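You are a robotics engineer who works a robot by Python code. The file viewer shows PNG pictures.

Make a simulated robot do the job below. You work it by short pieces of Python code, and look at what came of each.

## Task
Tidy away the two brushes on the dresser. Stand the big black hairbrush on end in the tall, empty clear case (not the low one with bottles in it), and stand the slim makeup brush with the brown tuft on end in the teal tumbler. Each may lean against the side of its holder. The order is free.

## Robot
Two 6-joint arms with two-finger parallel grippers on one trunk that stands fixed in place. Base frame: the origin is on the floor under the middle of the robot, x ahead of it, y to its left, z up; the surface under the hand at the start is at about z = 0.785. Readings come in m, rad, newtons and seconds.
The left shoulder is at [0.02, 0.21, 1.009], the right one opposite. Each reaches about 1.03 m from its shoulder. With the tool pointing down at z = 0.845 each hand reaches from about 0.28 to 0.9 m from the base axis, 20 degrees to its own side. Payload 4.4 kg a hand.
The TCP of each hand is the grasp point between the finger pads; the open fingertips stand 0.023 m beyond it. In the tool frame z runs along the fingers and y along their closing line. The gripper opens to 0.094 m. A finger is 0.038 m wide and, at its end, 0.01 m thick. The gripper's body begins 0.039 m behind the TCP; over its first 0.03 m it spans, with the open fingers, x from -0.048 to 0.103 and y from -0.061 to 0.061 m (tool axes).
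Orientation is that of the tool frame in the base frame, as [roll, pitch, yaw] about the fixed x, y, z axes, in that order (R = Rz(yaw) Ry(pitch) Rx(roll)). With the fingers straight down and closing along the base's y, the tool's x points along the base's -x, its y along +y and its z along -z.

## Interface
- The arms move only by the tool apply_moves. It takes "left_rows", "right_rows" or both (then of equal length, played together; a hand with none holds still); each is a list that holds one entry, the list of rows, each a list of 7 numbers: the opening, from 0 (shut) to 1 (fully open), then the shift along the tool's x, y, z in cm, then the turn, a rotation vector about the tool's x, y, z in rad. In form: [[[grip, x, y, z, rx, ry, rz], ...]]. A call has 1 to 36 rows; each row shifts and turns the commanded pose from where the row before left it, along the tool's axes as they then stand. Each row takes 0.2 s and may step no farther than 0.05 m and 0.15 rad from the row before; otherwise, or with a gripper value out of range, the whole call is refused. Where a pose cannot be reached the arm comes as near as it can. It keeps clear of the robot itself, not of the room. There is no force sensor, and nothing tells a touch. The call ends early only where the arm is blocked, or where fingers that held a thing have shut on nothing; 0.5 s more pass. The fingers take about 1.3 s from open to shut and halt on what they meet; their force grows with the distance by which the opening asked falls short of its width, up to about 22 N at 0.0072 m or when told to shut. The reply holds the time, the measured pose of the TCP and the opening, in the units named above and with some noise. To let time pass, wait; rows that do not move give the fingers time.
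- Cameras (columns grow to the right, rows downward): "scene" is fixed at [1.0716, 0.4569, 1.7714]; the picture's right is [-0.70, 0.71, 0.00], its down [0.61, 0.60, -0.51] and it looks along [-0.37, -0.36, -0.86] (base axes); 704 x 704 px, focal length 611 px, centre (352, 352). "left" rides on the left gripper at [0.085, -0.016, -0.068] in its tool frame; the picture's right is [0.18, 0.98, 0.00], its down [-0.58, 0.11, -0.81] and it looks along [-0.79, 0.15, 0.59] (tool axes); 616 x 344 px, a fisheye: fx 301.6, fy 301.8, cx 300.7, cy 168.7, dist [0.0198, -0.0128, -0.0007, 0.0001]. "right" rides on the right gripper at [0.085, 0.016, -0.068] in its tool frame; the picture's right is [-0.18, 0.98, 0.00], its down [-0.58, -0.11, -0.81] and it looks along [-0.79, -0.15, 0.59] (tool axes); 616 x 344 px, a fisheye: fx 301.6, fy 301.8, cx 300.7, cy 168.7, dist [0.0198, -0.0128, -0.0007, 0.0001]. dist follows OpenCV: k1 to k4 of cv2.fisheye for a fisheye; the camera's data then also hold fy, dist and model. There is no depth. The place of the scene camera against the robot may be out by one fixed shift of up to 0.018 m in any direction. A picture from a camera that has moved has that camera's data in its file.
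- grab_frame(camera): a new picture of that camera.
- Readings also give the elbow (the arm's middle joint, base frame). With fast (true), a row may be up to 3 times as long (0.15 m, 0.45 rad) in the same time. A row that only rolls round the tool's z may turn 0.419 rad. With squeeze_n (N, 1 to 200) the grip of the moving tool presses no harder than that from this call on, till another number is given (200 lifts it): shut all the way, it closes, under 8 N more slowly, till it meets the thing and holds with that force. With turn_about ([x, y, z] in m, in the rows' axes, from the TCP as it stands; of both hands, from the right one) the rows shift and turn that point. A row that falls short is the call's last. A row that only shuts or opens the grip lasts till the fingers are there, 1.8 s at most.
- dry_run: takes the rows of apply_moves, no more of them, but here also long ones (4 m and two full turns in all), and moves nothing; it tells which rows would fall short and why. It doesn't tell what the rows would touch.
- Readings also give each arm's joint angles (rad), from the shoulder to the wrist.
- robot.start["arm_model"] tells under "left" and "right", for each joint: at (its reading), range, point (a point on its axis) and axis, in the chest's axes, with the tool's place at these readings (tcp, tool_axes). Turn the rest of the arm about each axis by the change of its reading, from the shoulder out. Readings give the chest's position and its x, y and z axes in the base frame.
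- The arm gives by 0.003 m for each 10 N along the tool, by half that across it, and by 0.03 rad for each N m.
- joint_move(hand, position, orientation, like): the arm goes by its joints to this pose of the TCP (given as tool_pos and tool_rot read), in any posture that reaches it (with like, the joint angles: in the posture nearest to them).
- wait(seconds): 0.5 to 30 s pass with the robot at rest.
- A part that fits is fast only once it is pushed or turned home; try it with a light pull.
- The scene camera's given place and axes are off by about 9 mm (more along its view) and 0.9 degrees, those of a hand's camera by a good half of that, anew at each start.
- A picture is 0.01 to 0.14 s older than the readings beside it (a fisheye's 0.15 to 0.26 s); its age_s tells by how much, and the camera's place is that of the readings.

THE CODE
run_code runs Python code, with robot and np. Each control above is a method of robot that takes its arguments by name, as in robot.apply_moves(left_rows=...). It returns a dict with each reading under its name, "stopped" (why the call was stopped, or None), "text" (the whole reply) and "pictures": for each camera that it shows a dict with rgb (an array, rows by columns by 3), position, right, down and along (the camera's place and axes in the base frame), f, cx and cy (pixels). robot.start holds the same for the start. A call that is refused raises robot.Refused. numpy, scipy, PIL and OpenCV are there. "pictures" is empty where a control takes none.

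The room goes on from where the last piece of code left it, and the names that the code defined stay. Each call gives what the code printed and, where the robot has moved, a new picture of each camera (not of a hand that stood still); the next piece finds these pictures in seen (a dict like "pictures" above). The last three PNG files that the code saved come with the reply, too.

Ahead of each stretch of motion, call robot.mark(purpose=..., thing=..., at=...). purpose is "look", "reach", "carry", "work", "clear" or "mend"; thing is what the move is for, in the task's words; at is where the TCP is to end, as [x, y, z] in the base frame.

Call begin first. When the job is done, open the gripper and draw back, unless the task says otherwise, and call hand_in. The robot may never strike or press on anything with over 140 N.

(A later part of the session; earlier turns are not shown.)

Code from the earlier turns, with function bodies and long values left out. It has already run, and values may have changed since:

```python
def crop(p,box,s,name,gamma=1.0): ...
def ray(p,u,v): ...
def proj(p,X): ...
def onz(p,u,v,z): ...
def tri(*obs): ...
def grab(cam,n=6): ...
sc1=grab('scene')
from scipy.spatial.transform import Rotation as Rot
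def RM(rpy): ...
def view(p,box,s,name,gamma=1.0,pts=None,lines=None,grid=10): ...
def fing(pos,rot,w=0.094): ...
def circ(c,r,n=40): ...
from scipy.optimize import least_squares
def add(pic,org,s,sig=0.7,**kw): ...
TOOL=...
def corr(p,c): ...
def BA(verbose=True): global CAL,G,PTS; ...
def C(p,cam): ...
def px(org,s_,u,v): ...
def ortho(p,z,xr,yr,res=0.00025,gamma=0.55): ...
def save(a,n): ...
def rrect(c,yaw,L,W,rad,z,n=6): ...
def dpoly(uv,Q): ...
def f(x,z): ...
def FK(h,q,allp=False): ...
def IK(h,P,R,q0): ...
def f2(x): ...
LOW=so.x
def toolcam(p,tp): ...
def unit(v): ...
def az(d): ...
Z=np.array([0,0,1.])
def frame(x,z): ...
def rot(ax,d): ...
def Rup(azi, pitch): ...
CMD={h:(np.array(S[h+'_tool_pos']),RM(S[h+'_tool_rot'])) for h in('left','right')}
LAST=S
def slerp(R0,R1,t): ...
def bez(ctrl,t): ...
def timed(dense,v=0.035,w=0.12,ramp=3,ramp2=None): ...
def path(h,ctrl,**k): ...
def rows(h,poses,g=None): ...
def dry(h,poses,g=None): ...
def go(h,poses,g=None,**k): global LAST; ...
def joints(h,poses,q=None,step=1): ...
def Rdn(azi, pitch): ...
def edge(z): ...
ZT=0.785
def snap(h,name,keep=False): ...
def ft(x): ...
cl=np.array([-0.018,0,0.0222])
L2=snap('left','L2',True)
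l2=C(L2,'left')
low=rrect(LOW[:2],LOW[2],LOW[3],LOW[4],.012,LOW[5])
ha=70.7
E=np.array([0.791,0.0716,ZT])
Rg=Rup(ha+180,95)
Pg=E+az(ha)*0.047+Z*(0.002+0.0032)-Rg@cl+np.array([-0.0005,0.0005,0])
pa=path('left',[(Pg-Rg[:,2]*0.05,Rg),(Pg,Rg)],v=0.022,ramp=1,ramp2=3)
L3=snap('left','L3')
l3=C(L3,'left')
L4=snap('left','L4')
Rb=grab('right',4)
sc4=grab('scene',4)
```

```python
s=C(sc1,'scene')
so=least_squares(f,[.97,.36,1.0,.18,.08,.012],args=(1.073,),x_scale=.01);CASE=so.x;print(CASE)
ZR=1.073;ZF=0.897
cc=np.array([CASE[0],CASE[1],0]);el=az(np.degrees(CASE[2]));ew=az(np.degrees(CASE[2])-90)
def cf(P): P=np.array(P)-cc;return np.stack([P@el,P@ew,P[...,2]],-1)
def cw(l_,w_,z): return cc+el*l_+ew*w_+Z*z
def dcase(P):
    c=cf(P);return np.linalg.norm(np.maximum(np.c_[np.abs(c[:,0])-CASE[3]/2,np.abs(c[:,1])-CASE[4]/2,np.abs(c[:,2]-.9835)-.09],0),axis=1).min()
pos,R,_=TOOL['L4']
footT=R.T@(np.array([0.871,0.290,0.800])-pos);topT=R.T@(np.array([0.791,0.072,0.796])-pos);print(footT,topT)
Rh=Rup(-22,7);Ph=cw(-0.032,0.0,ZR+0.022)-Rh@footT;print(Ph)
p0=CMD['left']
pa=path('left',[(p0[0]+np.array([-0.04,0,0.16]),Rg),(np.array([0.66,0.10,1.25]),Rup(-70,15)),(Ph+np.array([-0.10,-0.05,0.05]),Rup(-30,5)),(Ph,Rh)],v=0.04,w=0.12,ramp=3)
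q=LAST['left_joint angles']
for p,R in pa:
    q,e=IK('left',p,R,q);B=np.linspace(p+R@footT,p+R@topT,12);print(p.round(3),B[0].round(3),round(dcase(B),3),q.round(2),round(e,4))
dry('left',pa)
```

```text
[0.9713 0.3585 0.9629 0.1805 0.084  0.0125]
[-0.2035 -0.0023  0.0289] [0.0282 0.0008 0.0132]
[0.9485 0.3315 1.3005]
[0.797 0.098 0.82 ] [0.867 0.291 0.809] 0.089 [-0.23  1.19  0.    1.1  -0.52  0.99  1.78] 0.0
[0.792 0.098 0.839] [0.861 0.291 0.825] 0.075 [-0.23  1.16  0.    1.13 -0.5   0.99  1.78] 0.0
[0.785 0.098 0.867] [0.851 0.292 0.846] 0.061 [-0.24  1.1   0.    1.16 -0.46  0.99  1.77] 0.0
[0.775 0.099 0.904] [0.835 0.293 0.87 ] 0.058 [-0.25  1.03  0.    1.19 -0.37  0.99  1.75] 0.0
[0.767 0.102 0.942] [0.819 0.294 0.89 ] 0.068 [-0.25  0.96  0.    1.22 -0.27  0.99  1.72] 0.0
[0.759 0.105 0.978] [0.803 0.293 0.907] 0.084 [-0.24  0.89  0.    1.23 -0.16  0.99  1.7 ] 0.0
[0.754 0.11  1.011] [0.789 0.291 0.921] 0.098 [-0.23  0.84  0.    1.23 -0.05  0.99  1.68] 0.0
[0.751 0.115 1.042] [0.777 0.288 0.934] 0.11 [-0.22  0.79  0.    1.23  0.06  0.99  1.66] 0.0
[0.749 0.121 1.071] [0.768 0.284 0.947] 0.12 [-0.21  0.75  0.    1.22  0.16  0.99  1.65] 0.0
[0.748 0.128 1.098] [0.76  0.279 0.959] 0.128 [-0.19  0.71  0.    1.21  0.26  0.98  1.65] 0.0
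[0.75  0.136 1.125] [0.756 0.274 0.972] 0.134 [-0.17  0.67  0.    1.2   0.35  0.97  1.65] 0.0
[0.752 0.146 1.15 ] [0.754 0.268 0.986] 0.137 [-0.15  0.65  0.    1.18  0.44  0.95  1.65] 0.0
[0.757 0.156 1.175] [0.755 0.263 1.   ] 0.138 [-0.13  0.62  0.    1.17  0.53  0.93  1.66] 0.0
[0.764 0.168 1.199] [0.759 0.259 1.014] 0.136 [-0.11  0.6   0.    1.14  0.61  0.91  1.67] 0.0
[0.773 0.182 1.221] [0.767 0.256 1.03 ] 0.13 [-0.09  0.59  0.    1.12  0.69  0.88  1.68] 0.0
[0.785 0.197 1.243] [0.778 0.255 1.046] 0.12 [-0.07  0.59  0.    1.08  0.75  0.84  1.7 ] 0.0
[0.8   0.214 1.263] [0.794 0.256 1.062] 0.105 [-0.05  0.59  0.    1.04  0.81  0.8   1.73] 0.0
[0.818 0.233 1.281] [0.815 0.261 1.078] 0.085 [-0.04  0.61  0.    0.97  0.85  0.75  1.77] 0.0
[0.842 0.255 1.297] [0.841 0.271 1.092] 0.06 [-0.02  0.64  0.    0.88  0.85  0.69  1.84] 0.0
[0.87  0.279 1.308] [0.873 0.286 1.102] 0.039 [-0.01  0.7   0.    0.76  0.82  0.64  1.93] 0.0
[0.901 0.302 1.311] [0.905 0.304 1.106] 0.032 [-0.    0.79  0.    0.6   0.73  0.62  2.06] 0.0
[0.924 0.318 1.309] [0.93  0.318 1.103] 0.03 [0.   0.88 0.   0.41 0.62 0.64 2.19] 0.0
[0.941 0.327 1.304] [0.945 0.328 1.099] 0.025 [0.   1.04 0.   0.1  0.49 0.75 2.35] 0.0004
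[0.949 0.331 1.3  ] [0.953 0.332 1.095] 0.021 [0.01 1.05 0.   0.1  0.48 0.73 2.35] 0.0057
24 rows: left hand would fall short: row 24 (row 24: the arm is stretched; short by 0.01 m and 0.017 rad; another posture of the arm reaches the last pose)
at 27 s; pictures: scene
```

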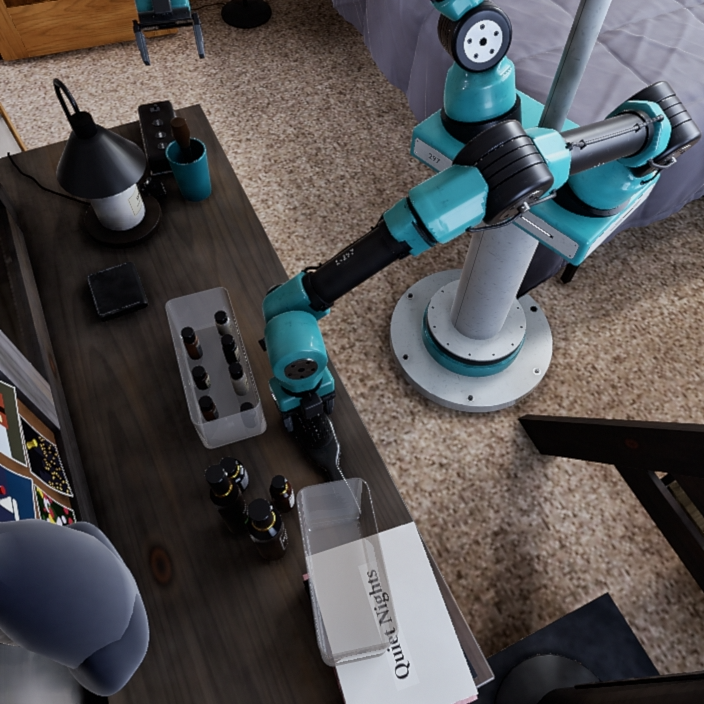

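```python
def Rb_(azi,ll,lw):
    a=unit(Z+el*np.tan(np.radians(ll))+ew*np.tan(np.radians(lw)))
    R0=Rup(azi,0);a0=R0@unit(topT-footT);v=np.cross(a0,a)
    return Rot.from_rotvec(unit(v)*np.arcsin(np.linalg.norm(v))).as_matrix()@R0
def pose(l_,w_,z,azi,ll,lw):
    R=Rb_(azi,ll,lw);return cw(l_,w_,z)-R@footT,R
Ph,Rh=pose(-0.030,0.0,ZR+0.022,-21,-6,-1);print(Ph)
pa=path('left',[(p0[0]+np.array([-0.04,0,0.16]),Rg),(np.array([0.66,0.10,1.25]),Rup(-70,15)),(Ph+np.array([-0.09,-0.05,0.05]),Rb_(-30,-6,-1)),(Ph,Rh)],v=0.04,w=0.12,ramp=3)
q=LAST['left_joint angles']
ext=[pose(-0.030,0.002,0.99,-21,-6,2),pose(-0.030,0.002,0.902,-21,-6,5)]
for p,R in pa+ext:
    q,e=IK('left',p,R,q);B=np.linspace(p+R@footT,p+R@topT,12);print(p.round(3),B[0].round(3),round(dcase(B),3),q.round(2),round(e,4))
dry('left',pa+ext)
```

```text
[0.9251 0.3241 1.2982]
[0.797 0.098 0.82 ] [0.867 0.291 0.809] 0.089 [-0.23  1.19  0.    1.1  -0.52  0.99  1.78] 0.0
[0.792 0.098 0.839] [0.861 0.291 0.825] 0.075 [-0.23  1.16  0.    1.13 -0.5   0.99  1.78] 0.0
[0.785 0.098 0.866] [0.851 0.292 0.846] 0.061 [-0.24  1.1   0.    1.16 -0.46  0.99  1.77] 0.0
[0.775 0.099 0.903] [0.836 0.293 0.869] 0.057 [-0.25  1.03  0.    1.2  -0.37  0.99  1.75] 0.0
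[0.767 0.101 0.941] [0.819 0.293 0.889] 0.068 [-0.25  0.96  0.    1.22 -0.27  0.99  1.72] 0.0
[0.759 0.105 0.977] [0.803 0.293 0.906] 0.083 [-0.24  0.89  0.    1.23 -0.16  0.99  1.7 ] 0.0
[0.753 0.109 1.01 ] [0.79  0.291 0.921] 0.097 [-0.23  0.84  0.    1.24 -0.05  0.98  1.68] 0.0
[0.75  0.114 1.04 ] [0.778 0.288 0.934] 0.109 [-0.22  0.79  0.    1.24  0.05  0.98  1.66] 0.0
[0.747 0.12  1.069] [0.769 0.283 0.946] 0.119 [-0.21  0.74  0.    1.24  0.15  0.97  1.64] 0.0
[0.746 0.127 1.097] [0.762 0.278 0.959] 0.127 [-0.19  0.7   0.    1.23  0.25  0.96  1.63] 0.0
[0.747 0.135 1.123] [0.757 0.273 0.972] 0.133 [-0.17  0.67  0.    1.22  0.35  0.95  1.63] 0.0
[0.749 0.143 1.148] [0.755 0.268 0.985] 0.136 [-0.15  0.64  0.    1.21  0.44  0.93  1.62] 0.0
[0.752 0.153 1.173] [0.756 0.262 0.999] 0.137 [-0.13  0.61  0.    1.2   0.54  0.9   1.62] 0.0
[0.758 0.165 1.196] [0.761 0.258 1.013] 0.134 [-0.11  0.59  0.    1.18  0.62  0.88  1.61] 0.0
[0.766 0.177 1.219] [0.768 0.255 1.028] 0.129 [-0.09  0.57  0.    1.16  0.71  0.84  1.61] 0.0
[0.776 0.191 1.24 ] [0.78  0.254 1.044] 0.119 [-0.07  0.56  0.    1.14  0.79  0.8   1.61] 0.0
[0.788 0.207 1.26 ] [0.795 0.255 1.06 ] 0.105 [-0.05  0.56  0.    1.1   0.86  0.76  1.61] 0.0
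[0.804 0.225 1.277] [0.815 0.26  1.075] 0.085 [-0.04  0.57  0.    1.06  0.93  0.71  1.62] 0.0
[0.824 0.246 1.293] [0.84  0.27  1.089] 0.062 [-0.02  0.59  0.    0.99  0.97  0.65  1.64] 0.0
[0.85  0.269 1.304] [0.87  0.284 1.101] 0.039 [-0.    0.63  0.    0.91  1.    0.58  1.67] 0.0
[0.879 0.293 1.309] [0.904 0.304 1.106] 0.032 [0.01 0.7  0.   0.79 0.97 0.52 1.73] 0.0
[0.902 0.31  1.307] [0.93  0.319 1.104] 0.03 [0.02 0.76 0.   0.68 0.92 0.49 1.8 ] 0.0
[0.917 0.32  1.302] [0.946 0.329 1.099] 0.025 [0.02 0.81 0.   0.6  0.87 0.48 1.86] 0.0
[0.925 0.324 1.298] [0.954 0.334 1.095] 0.021 [0.02 0.83 0.   0.56 0.85 0.48 1.89] 0.0
[0.935 0.317 1.194] [0.956 0.333 0.99 ] 0.0 [0.08 0.87 0.   0.7  1.11 0.43 1.56] 0.0
[0.944 0.311 1.106] [0.956 0.333 0.902] 0.0 [0.12 0.94 0.   0.75 1.27 0.41 1.35] 0.0
26 rows: every row is in reach
at 27 s; pictures: scene
```

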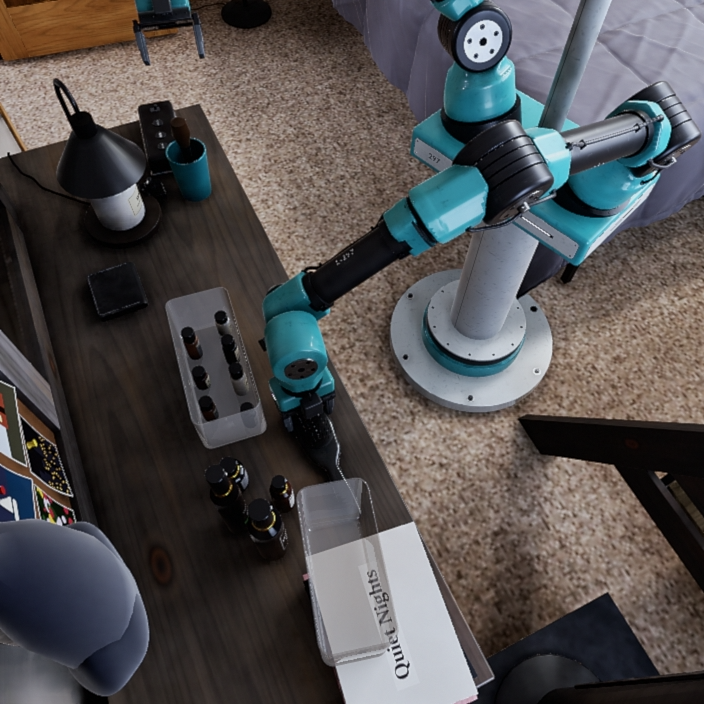

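```python
pa=path('left',[(p0[0]+np.array([-0.05,-0.01,0.16]),Rg),(np.array([0.72,0.07,1.25]),Rup(-70,15)),(Ph+np.array([-0.08,-0.07,0.05]),Rb_(-30,-6,-1)),(Ph,Rh)],v=0.04,w=0.12,ramp=3)
robot.mark(purpose='carry',thing='big black hairbrush into the tall clear case',at=ext[-1][0].tolist())
go('left',pa[:3]);rest=pa[3:]
L5=snap('left','L5');Rb=grab('right',4);sc5=grab('scene',4)
pos,R,_=TOOL['L5']
view(C(L5,'left'),(100,0,516,260),3,'a.png',0.5)
view(C(Rb,'right'),(330,0,410,70),10,'c.png',0.7,lines=fing(*TOOL['L5']),pts=[pos+R@footT])
view(C(sc5,'scene'),(250,340,400,540),6,'b.png',0.6,lines=fing(*TOOL['L5']),pts=[pos+R@footT])
```

```text
t 27.9 stopped None pos [0.7849 0.0934 0.8664] err [ 0.0004 -0.0012  0.0004] rot err [-0.0032  0.0028  0.0021] grip 0.063 [-0.248, 1.108, 0.0, 1.157, -0.454, 0.997, 1.77]
at 28 s; pictures: scene, left, a.png, c.png, b.png
```

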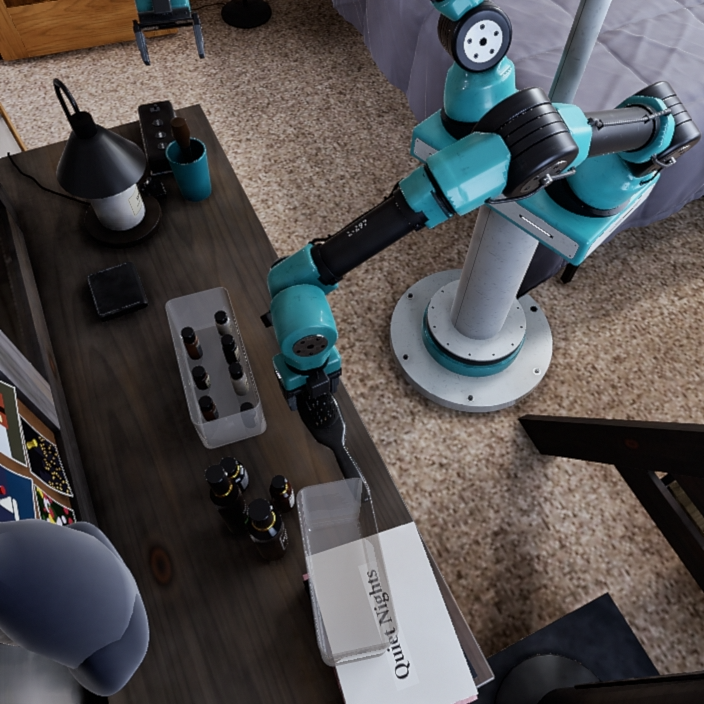

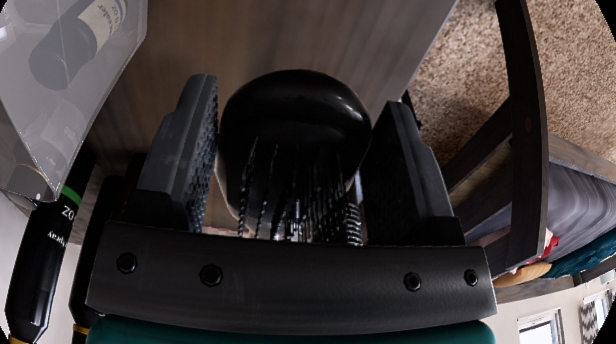

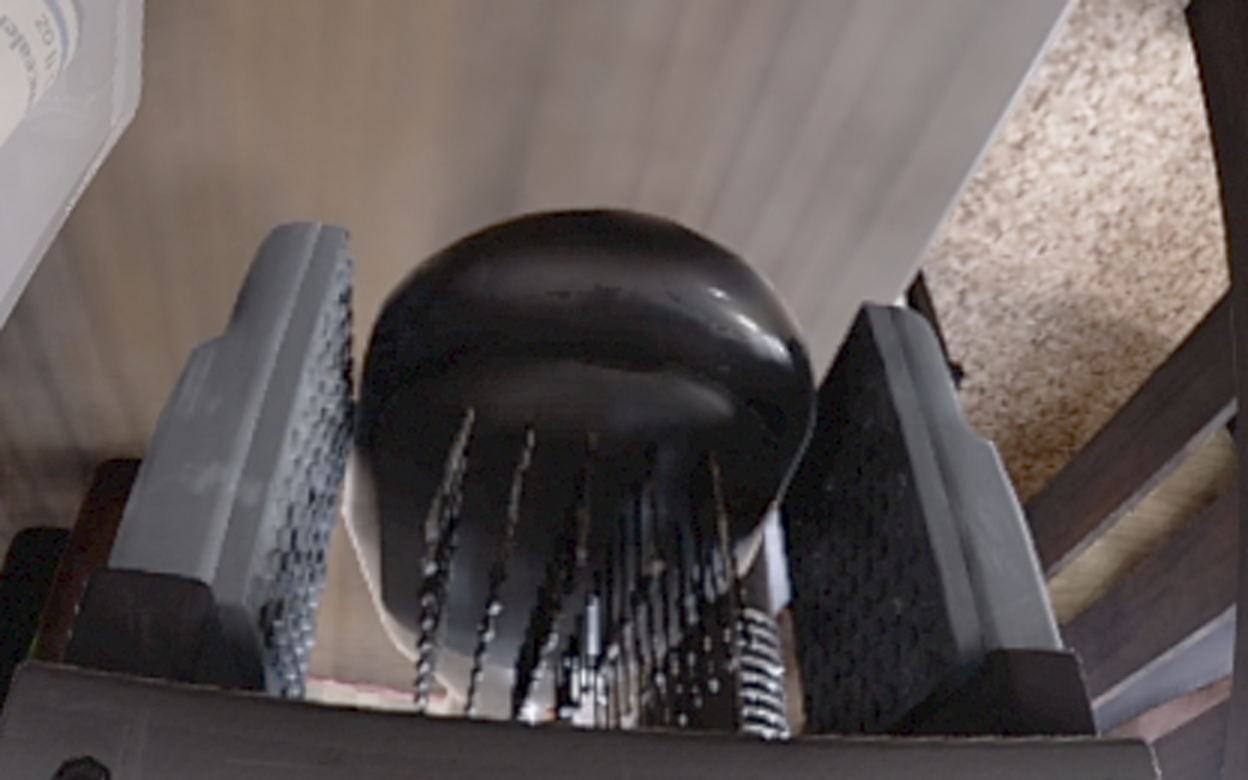

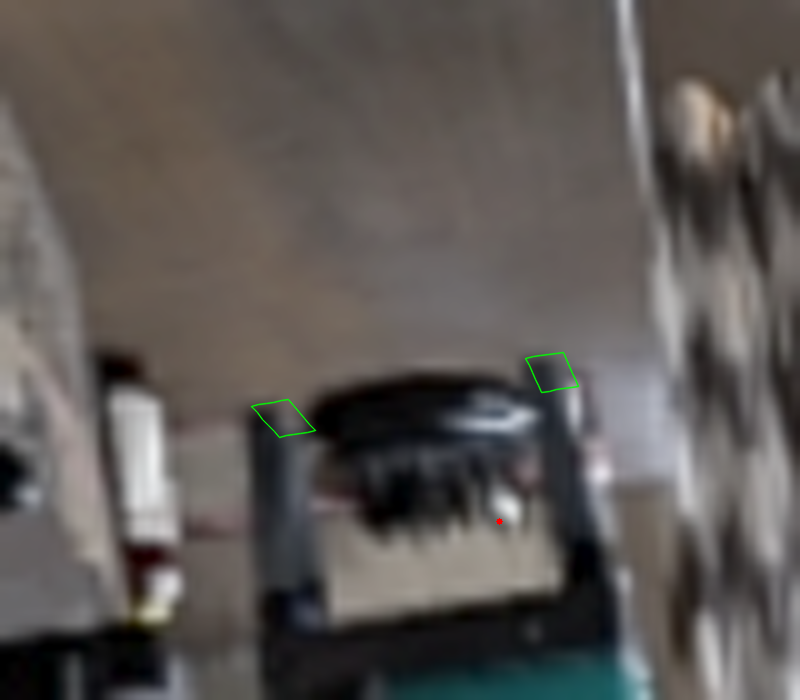

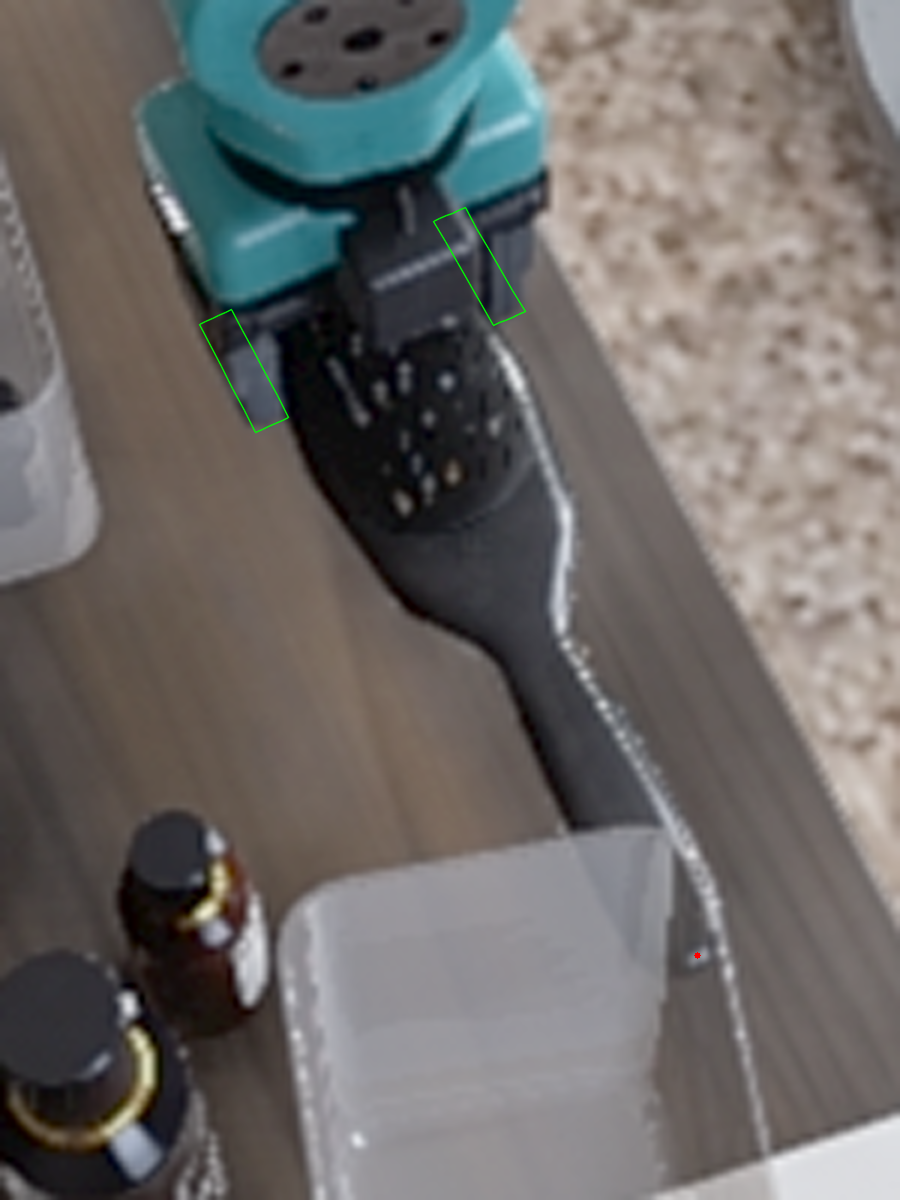

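```python
pa=timed([CMD['left']]+rest,v=0.04,w=0.12,ramp=2,ramp2=3)
cl_=[round(dcase(np.linspace(p+R@footT,p+R@topT,12)),3) for p,R in pa];print(cl_)
print([ (p+R@footT).round(3) for p,R in pa[:5]])
assert min(cl_[:12])>0.045
go('left',pa)
L6=snap('left','L6');Rb=grab('right',5);sc6=grab('scene',4)
pos,R,_=TOOL['L6']
top=rrect(CASE[:2],CASE[2],CASE[3],CASE[4],CASE[5],ZR);bot=rrect(CASE[:2],CASE[2],CASE[3],CASE[4],CASE[5],.894)
view(C(L6,'left'),(0,0,616,344),2.5,'a.png',0.6,lines=[top])
view(C(Rb,'right'),(310,50,430,210),7,'c.png',0.9,lines=[top,bot],pts=[pos+R@footT,pos+R@topT])
view(C(sc6,'scene'),(240,400,460,680),4.5,'b.png',0.6,lines=fing(*TOOL['L6'])+[top],pts=[pos+R@footT])
```

```text
[np.float64(0.06), np.float64(0.058), np.float64(0.067), np.float64(0.079), np.float64(0.091), np.float64(0.101), np.float64(0.109), np.float64(0.116), np.float64(0.121), np.float64(0.124), np.float64(0.125), np.float64(0.123), np.float64(0.119), np.float64(0.111), np.float64(0.099), np.float64(0.083), np.float64(0.063), np.float64(0.042), np.float64(0.032), np.float64(0.03), np.float64(0.025), np.float64(0.021)]
[array([0.846, 0.288, 0.853]), array([0.837, 0.287, 0.869]), array([0.823, 0.285, 0.889]), array([0.81 , 0.282, 0.907]), array([0.799, 0.279, 0.921])]
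t 32.8 stopped None pos [0.9242 0.3233 1.3   ] err [-0.0009 -0.0008  0.0018] rot err [-0.0031 -0.003  -0.0001] grip 0.063 [0.024, 0.834, 0.0, 0.562, 0.852, 0.475, 1.883]
at 33 s; pictures: scene, left, a.png, c.png, b.png
```

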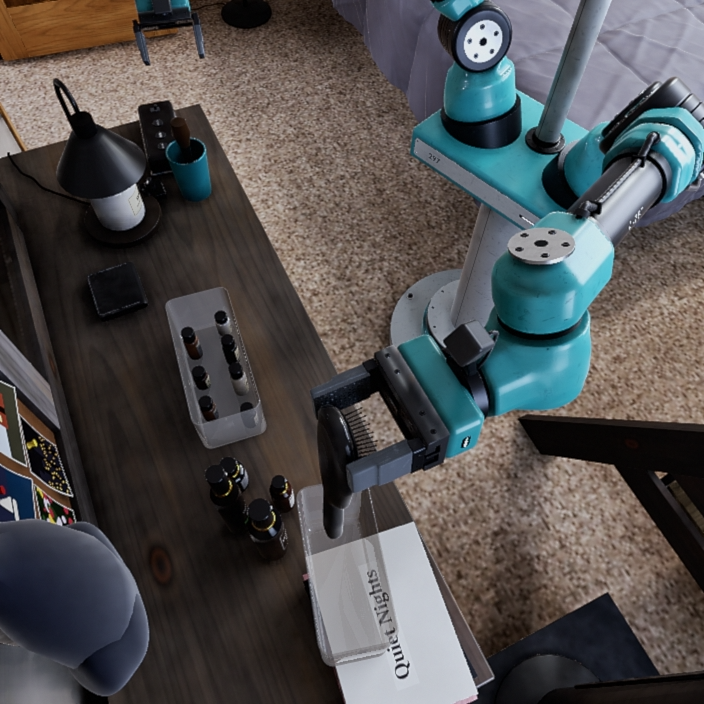

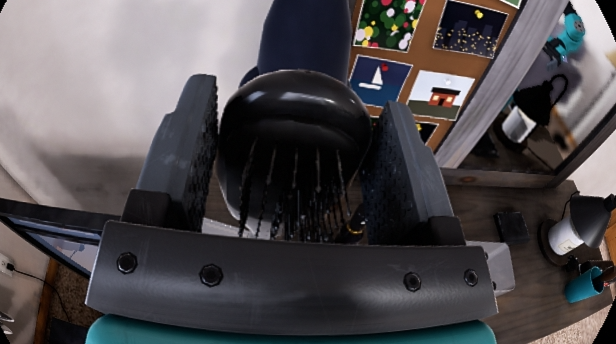

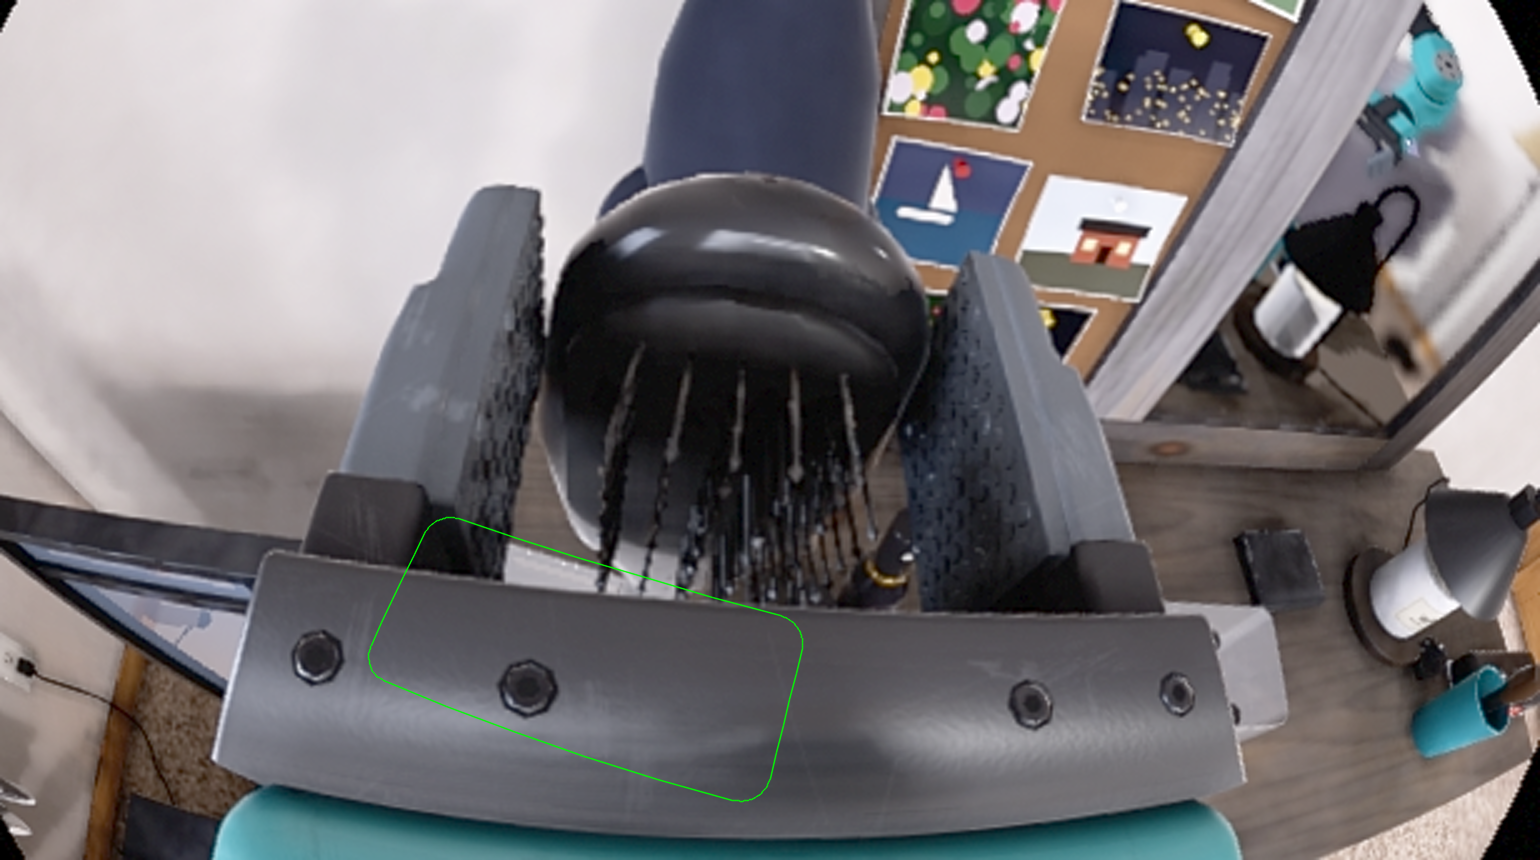

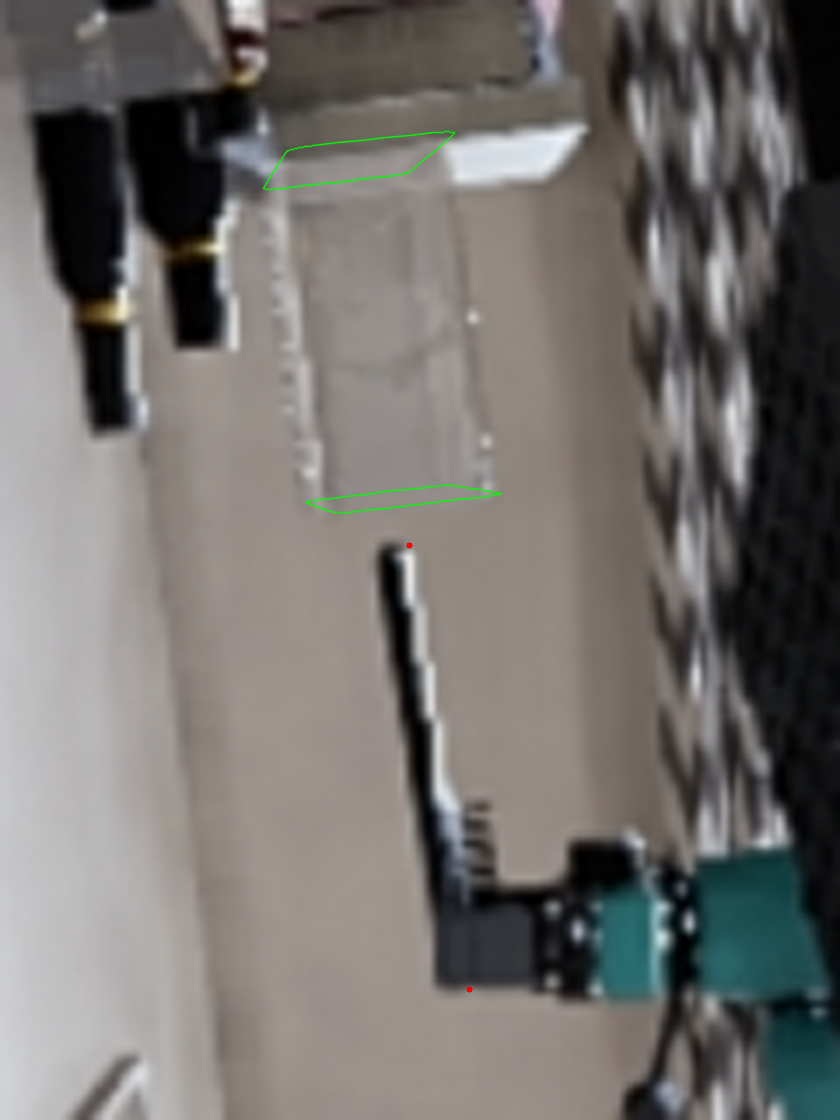

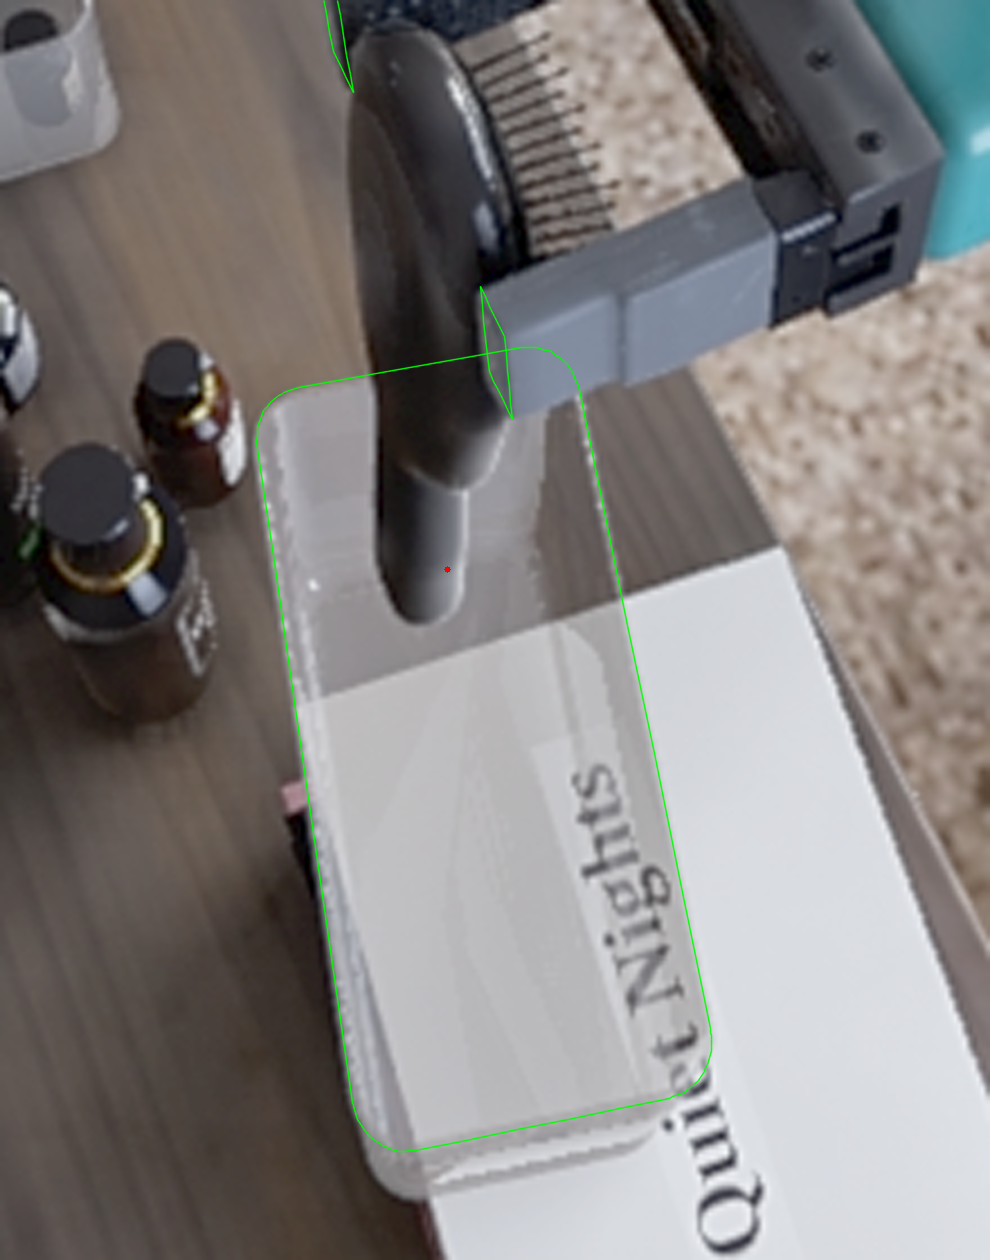

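```python
F,res=tri((C(sc6,'scene'),*px((240,400),4.5,419,607)),(C(Rb,'right'),*px((310,50),7,400,543)))
print(F,res,cf(F),R.T@(F-pos))
footT=R.T@(F-pos);footT[0]=-0.2045
def boxd(P,lo,hi):
    c=(np.array(lo)+hi)/2;h=(np.array(hi)-lo)/2;d=np.abs(P-c)-h
    return (np.linalg.norm(np.maximum(d,0),axis=1)+np.minimum(d.max(1),0)).min()
def dens(Q,n=25): return np.concatenate([np.linspace(Q[i],Q[i+1],max(2,int(np.linalg.norm(Q[i+1]-Q[i])/0.002))) for i in range(len(Q)-1)])
WALL=np.concatenate([dens(rrect(CASE[:2],CASE[2],CASE[3]-t,CASE[4]-t,CASE[5]-t/2,z)) for t in(0,0.007) for z in np.arange(ZR,0.9,-0.01)])
def clear(P,R):
    W=(WALL-P)@R
    o=dict(fR=boxd(W,(-.019,.0315,-.039),(.019,.055,.023)),fL=boxd(W,(-.019,-.055,-.039),(.019,-.0315,.023)),bar=boxd(W,(-.028,-.05,-.09),(.028,.05,-.039)),box=boxd(W,(-.048,-.016,-.082),(-.027,.016,-.046)),boxC=boxd(W,(-.048,-.016,-.082),(-.027,.016,-.039)))
    a=unit(topT-footT);n=unit(np.cross(a,[0,1,0]));w=np.cross(n,a);B=(W-footT)@np.c_[a,w,n]
    o['head']=boxd(B,(.10,-.033,-.008),(.233,.033,.010));o['brist']=boxd(B,(.13,-.025,-.034),(.215,.025,0));o['bbox']=boxd(B,(0,-.033,-.034),(.233,.033,.010))
    return {k:round(float(v),4) for k,v in o.items()}
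for args in [(-0.028,0.0,0.902,-23,-6,5),(-0.028,0.003,0.902,-25,-5.5,4),(-0.028,0.003,0.904,-27,-5.5,4),(-0.028,0.003,0.904,-27,-5.5,5),(-0.028,-0.01,0.903,-27,-5.5,9)]:
    P,R_=pose(*args);print(args,P,clear(P,R_),IK('left',P,R_,LAST['left_joint angles']))
```

```text
[0.9627 0.3349 1.0953] [0.0023, 0.0023] [-0.0242  0.0065  1.0953] [-0.2053 -0.0076  0.0364]
(-0.028, 0.0, 0.902, -23, -6, 5) [0.9429 0.3134 1.1083] {'fR': 0.0092, 'fL': 0.0241, 'bar': 0.0115, 'box': 0.0037, 'boxC': -0.0025, 'head': 0.0065, 'brist': 0.009, 'bbox': -0.0006} (array([0.1105, 0.9444, 0.    , 0.7335, 1.1342, 0.4427, 1.5023]), np.float64(4.4957357353822275e-09))
(-0.028, 0.003, 0.902, -25, -5.5, 4) [0.9437 0.3157 1.1086] {'fR': 0.0102, 'fL': 0.0237, 'bar': 0.0115, 'box': 0.0047, 'boxC': -0.0017, 'head': 0.0076, 'brist': 0.0115, 'bbox': 0.0027} (array([0.1211, 0.9581, 0.    , 0.701 , 1.1342, 0.4979, 1.5154]), np.float64(2.392749858193483e-08))
(-0.028, 0.003, 0.904, -27, -5.5, 4) [0.9439 0.3162 1.1106] {'fR': 0.0123, 'fL': 0.0259, 'bar': 0.0137, 'box': 0.006, 'boxC': -0.0007, 'head': 0.0085, 'brist': 0.0127, 'bbox': 0.0036} (array([0.1238, 0.9683, 0.    , 0.6699, 1.0982, 0.5441, 1.5517]), np.float64(2.5648580809684875e-12))
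(-0.028, 0.003, 0.904, -27, -5.5, 5) [0.9469 0.3141 1.1106] {'fR': 0.0119, 'fL': 0.0255, 'bar': 0.0143, 'box': 0.0032, 'boxC': -0.0031, 'head': 0.0058, 'brist': 0.0128, 'bbox': 0.0037} (array([0.1146, 0.9769, 0.    , 0.6514, 1.0437, 0.5404, 1.6032]), np.float64(2.912353619186508e-11))
(-0.028, -0.01, 0.903, -27, -5.5, 9) [0.9481 0.3134 1.109 ] {'fR': 0.0085, 'fL': 0.0239, 'bar': 0.0153, 'box': 0.0046, 'boxC': -0.0019, 'head': 0.0063, 'brist': 0.0126, 'bbox': -0.0064} (array([0.0939, 0.9801, 0.    , 0.6394, 0.8786, 0.5338, 1.7462]), np.float64(6.487073542271669e-11))
at 33 s; pictures: none, as the robot has not moved
```

```python
Pe,Re=pose(-0.028,0.002,0.9005,-27,-5.5,3.3);print(Pe,clear(Pe,Re))
pa=path('left',[pose(-0.026,0.005,1.0,-24,-5,1),(Pe,Re)],v=0.025,ramp=2,ramp2=5)
print([min(clear(*p).values()) for p in pa])
robot.mark(purpose='carry',thing='big black hairbrush into the tall clear case',at=Pe.tolist())
go('left',pa)
def look(n):
    global Rb,scN,LN
    LN=snap('left',n);Rb=grab('right',5);scN=grab('scene',4)
    pos,R,_=TOOL[n]
    view(C(LN,'left'),(0,0,616,344),2.5,'a.png',0.6,lines=[top])
    view(C(Rb,'right'),(320,50,420,170),9,'c.png',0.9,lines=[top,bot],pts=[pos+R@footT,pos+R@topT])
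    view(C(scN,'scene'),(240,400,460,680),4.5,'b.png',0.6,lines=[top,bot],pts=[pos+R@footT])
look('L7')
```

```text
[0.941  0.3182 1.1071] {'fR': 0.0091, 'fL': 0.0215, 'bar': 0.0099, 'box': 0.0085, 'boxC': 0.0016, 'head': 0.0082, 'brist': 0.0108, 'bbox': 0.0028}
[0.0151, 0.0035, 0.0032, 0.0034, 0.0035, 0.0032, 0.0031, 0.0028, 0.0029, 0.0028, 0.0022, 0.0016]
t 35.5 stopped None pos [0.9415 0.3174 1.1072] err [ 0.0005 -0.0008  0.0001] rot err [ 0.0001 -0.0013  0.0009] grip 0.063 [0.133, 0.963, 0.0, 0.691, 1.154, 0.546, 1.496]
at 36 s; pictures: scene, left, a.png, c.png, b.png
```

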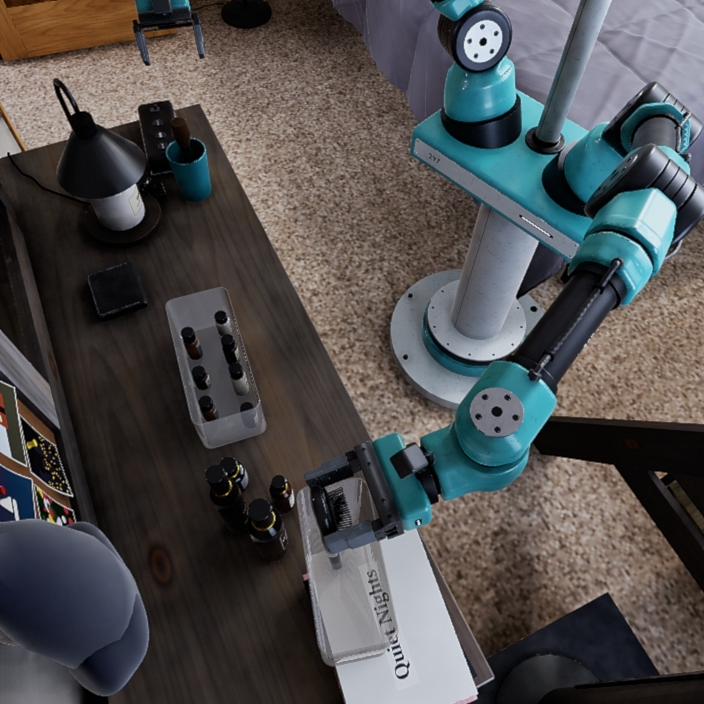

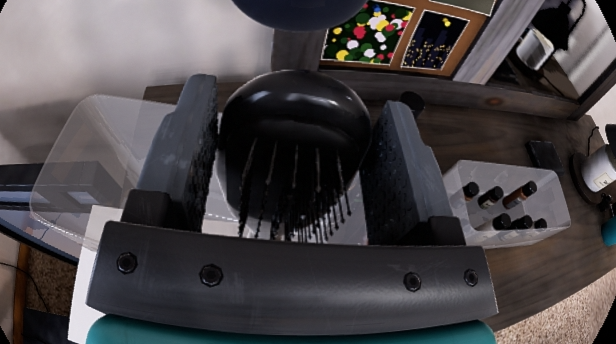

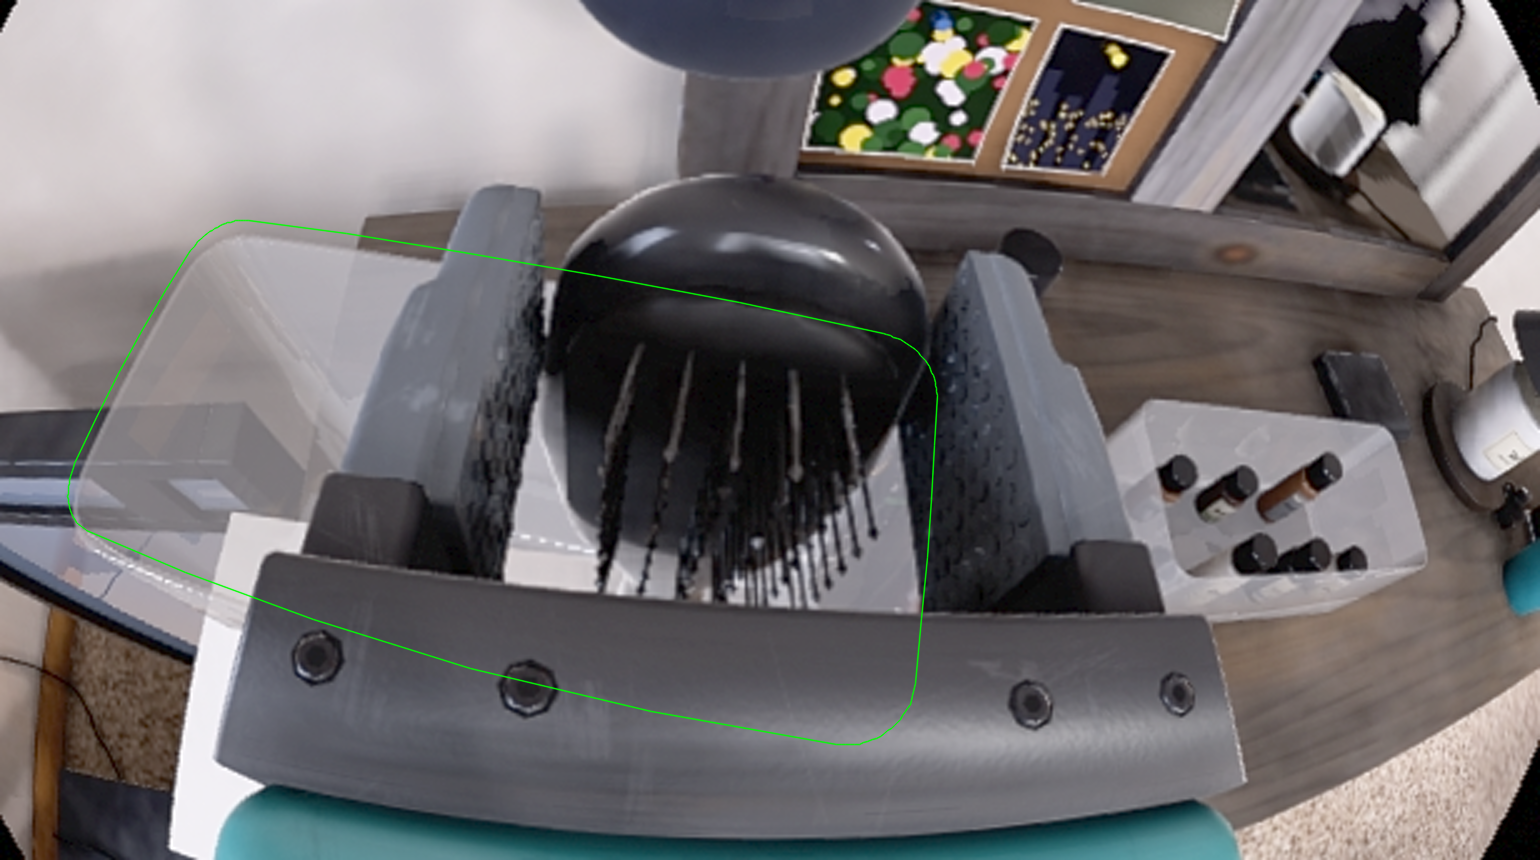

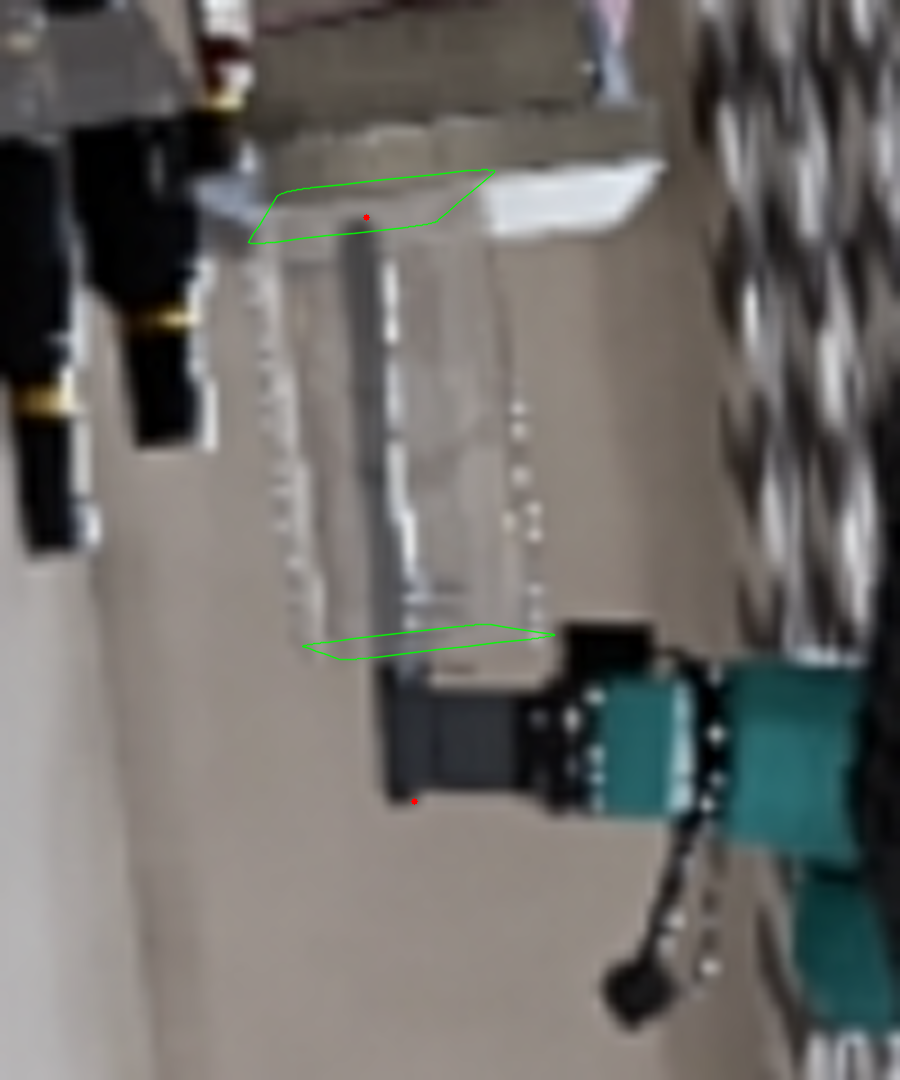

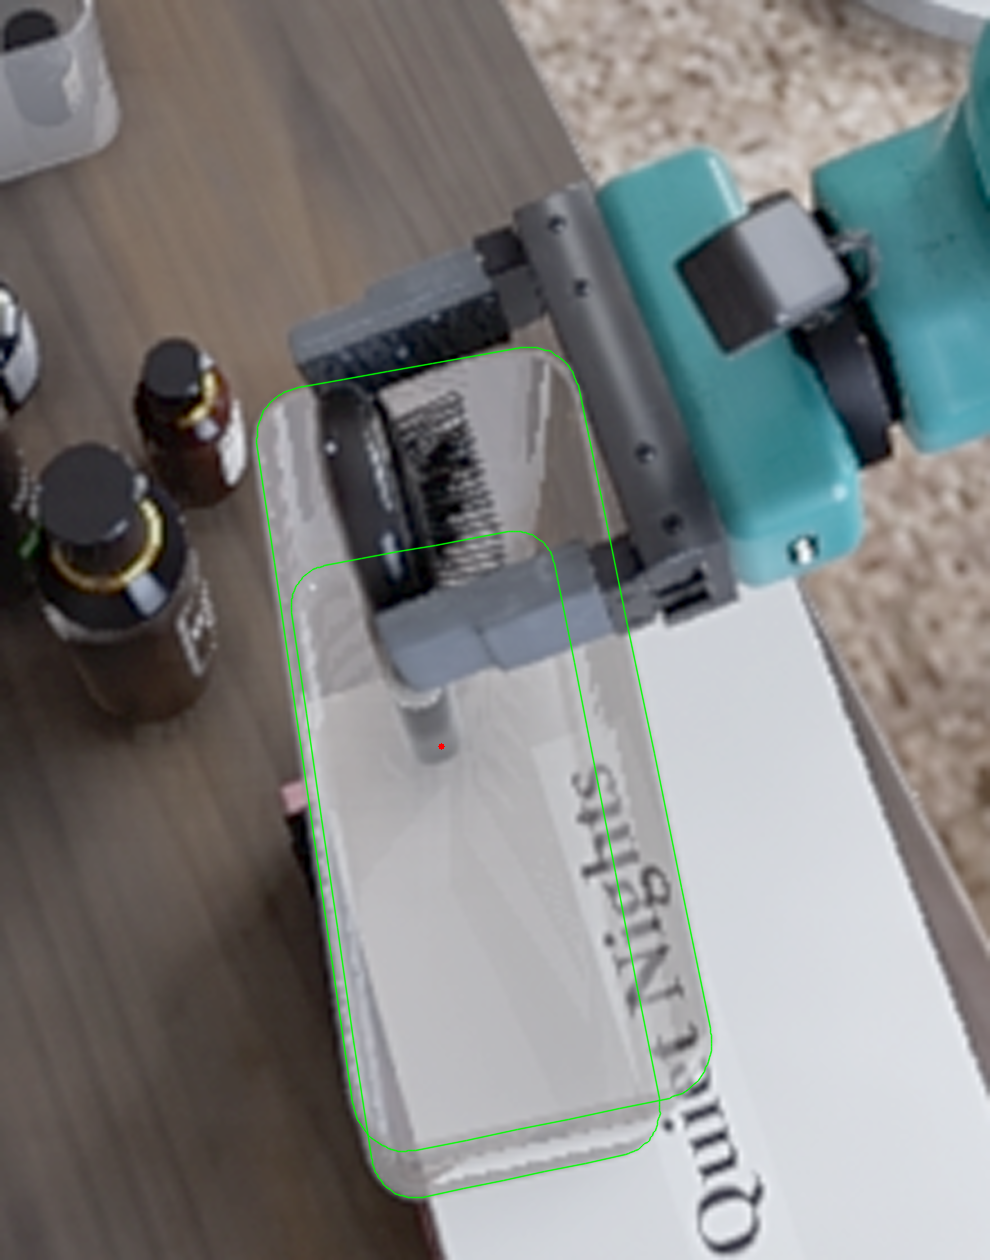

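```python
Pc=Pe-az(-27)*0.13+Z*0.07
robot.mark(purpose='clear',thing='big black hairbrush in the tall clear case',at=Pc.tolist())
go('left',[CMD['left']],[1.0])
look('L8')
```

```text
t 36.3 stopped None pos [0.9414 0.3174 1.1074] err [ 0.0004 -0.0008  0.0003] rot err [ 0.0002 -0.0014  0.0019] grip 0.0942 [0.133, 0.962, 0.0, 0.691, 1.154, 0.546, 1.496]
at 36 s; pictures: scene, left, a.png, c.png, b.png
```

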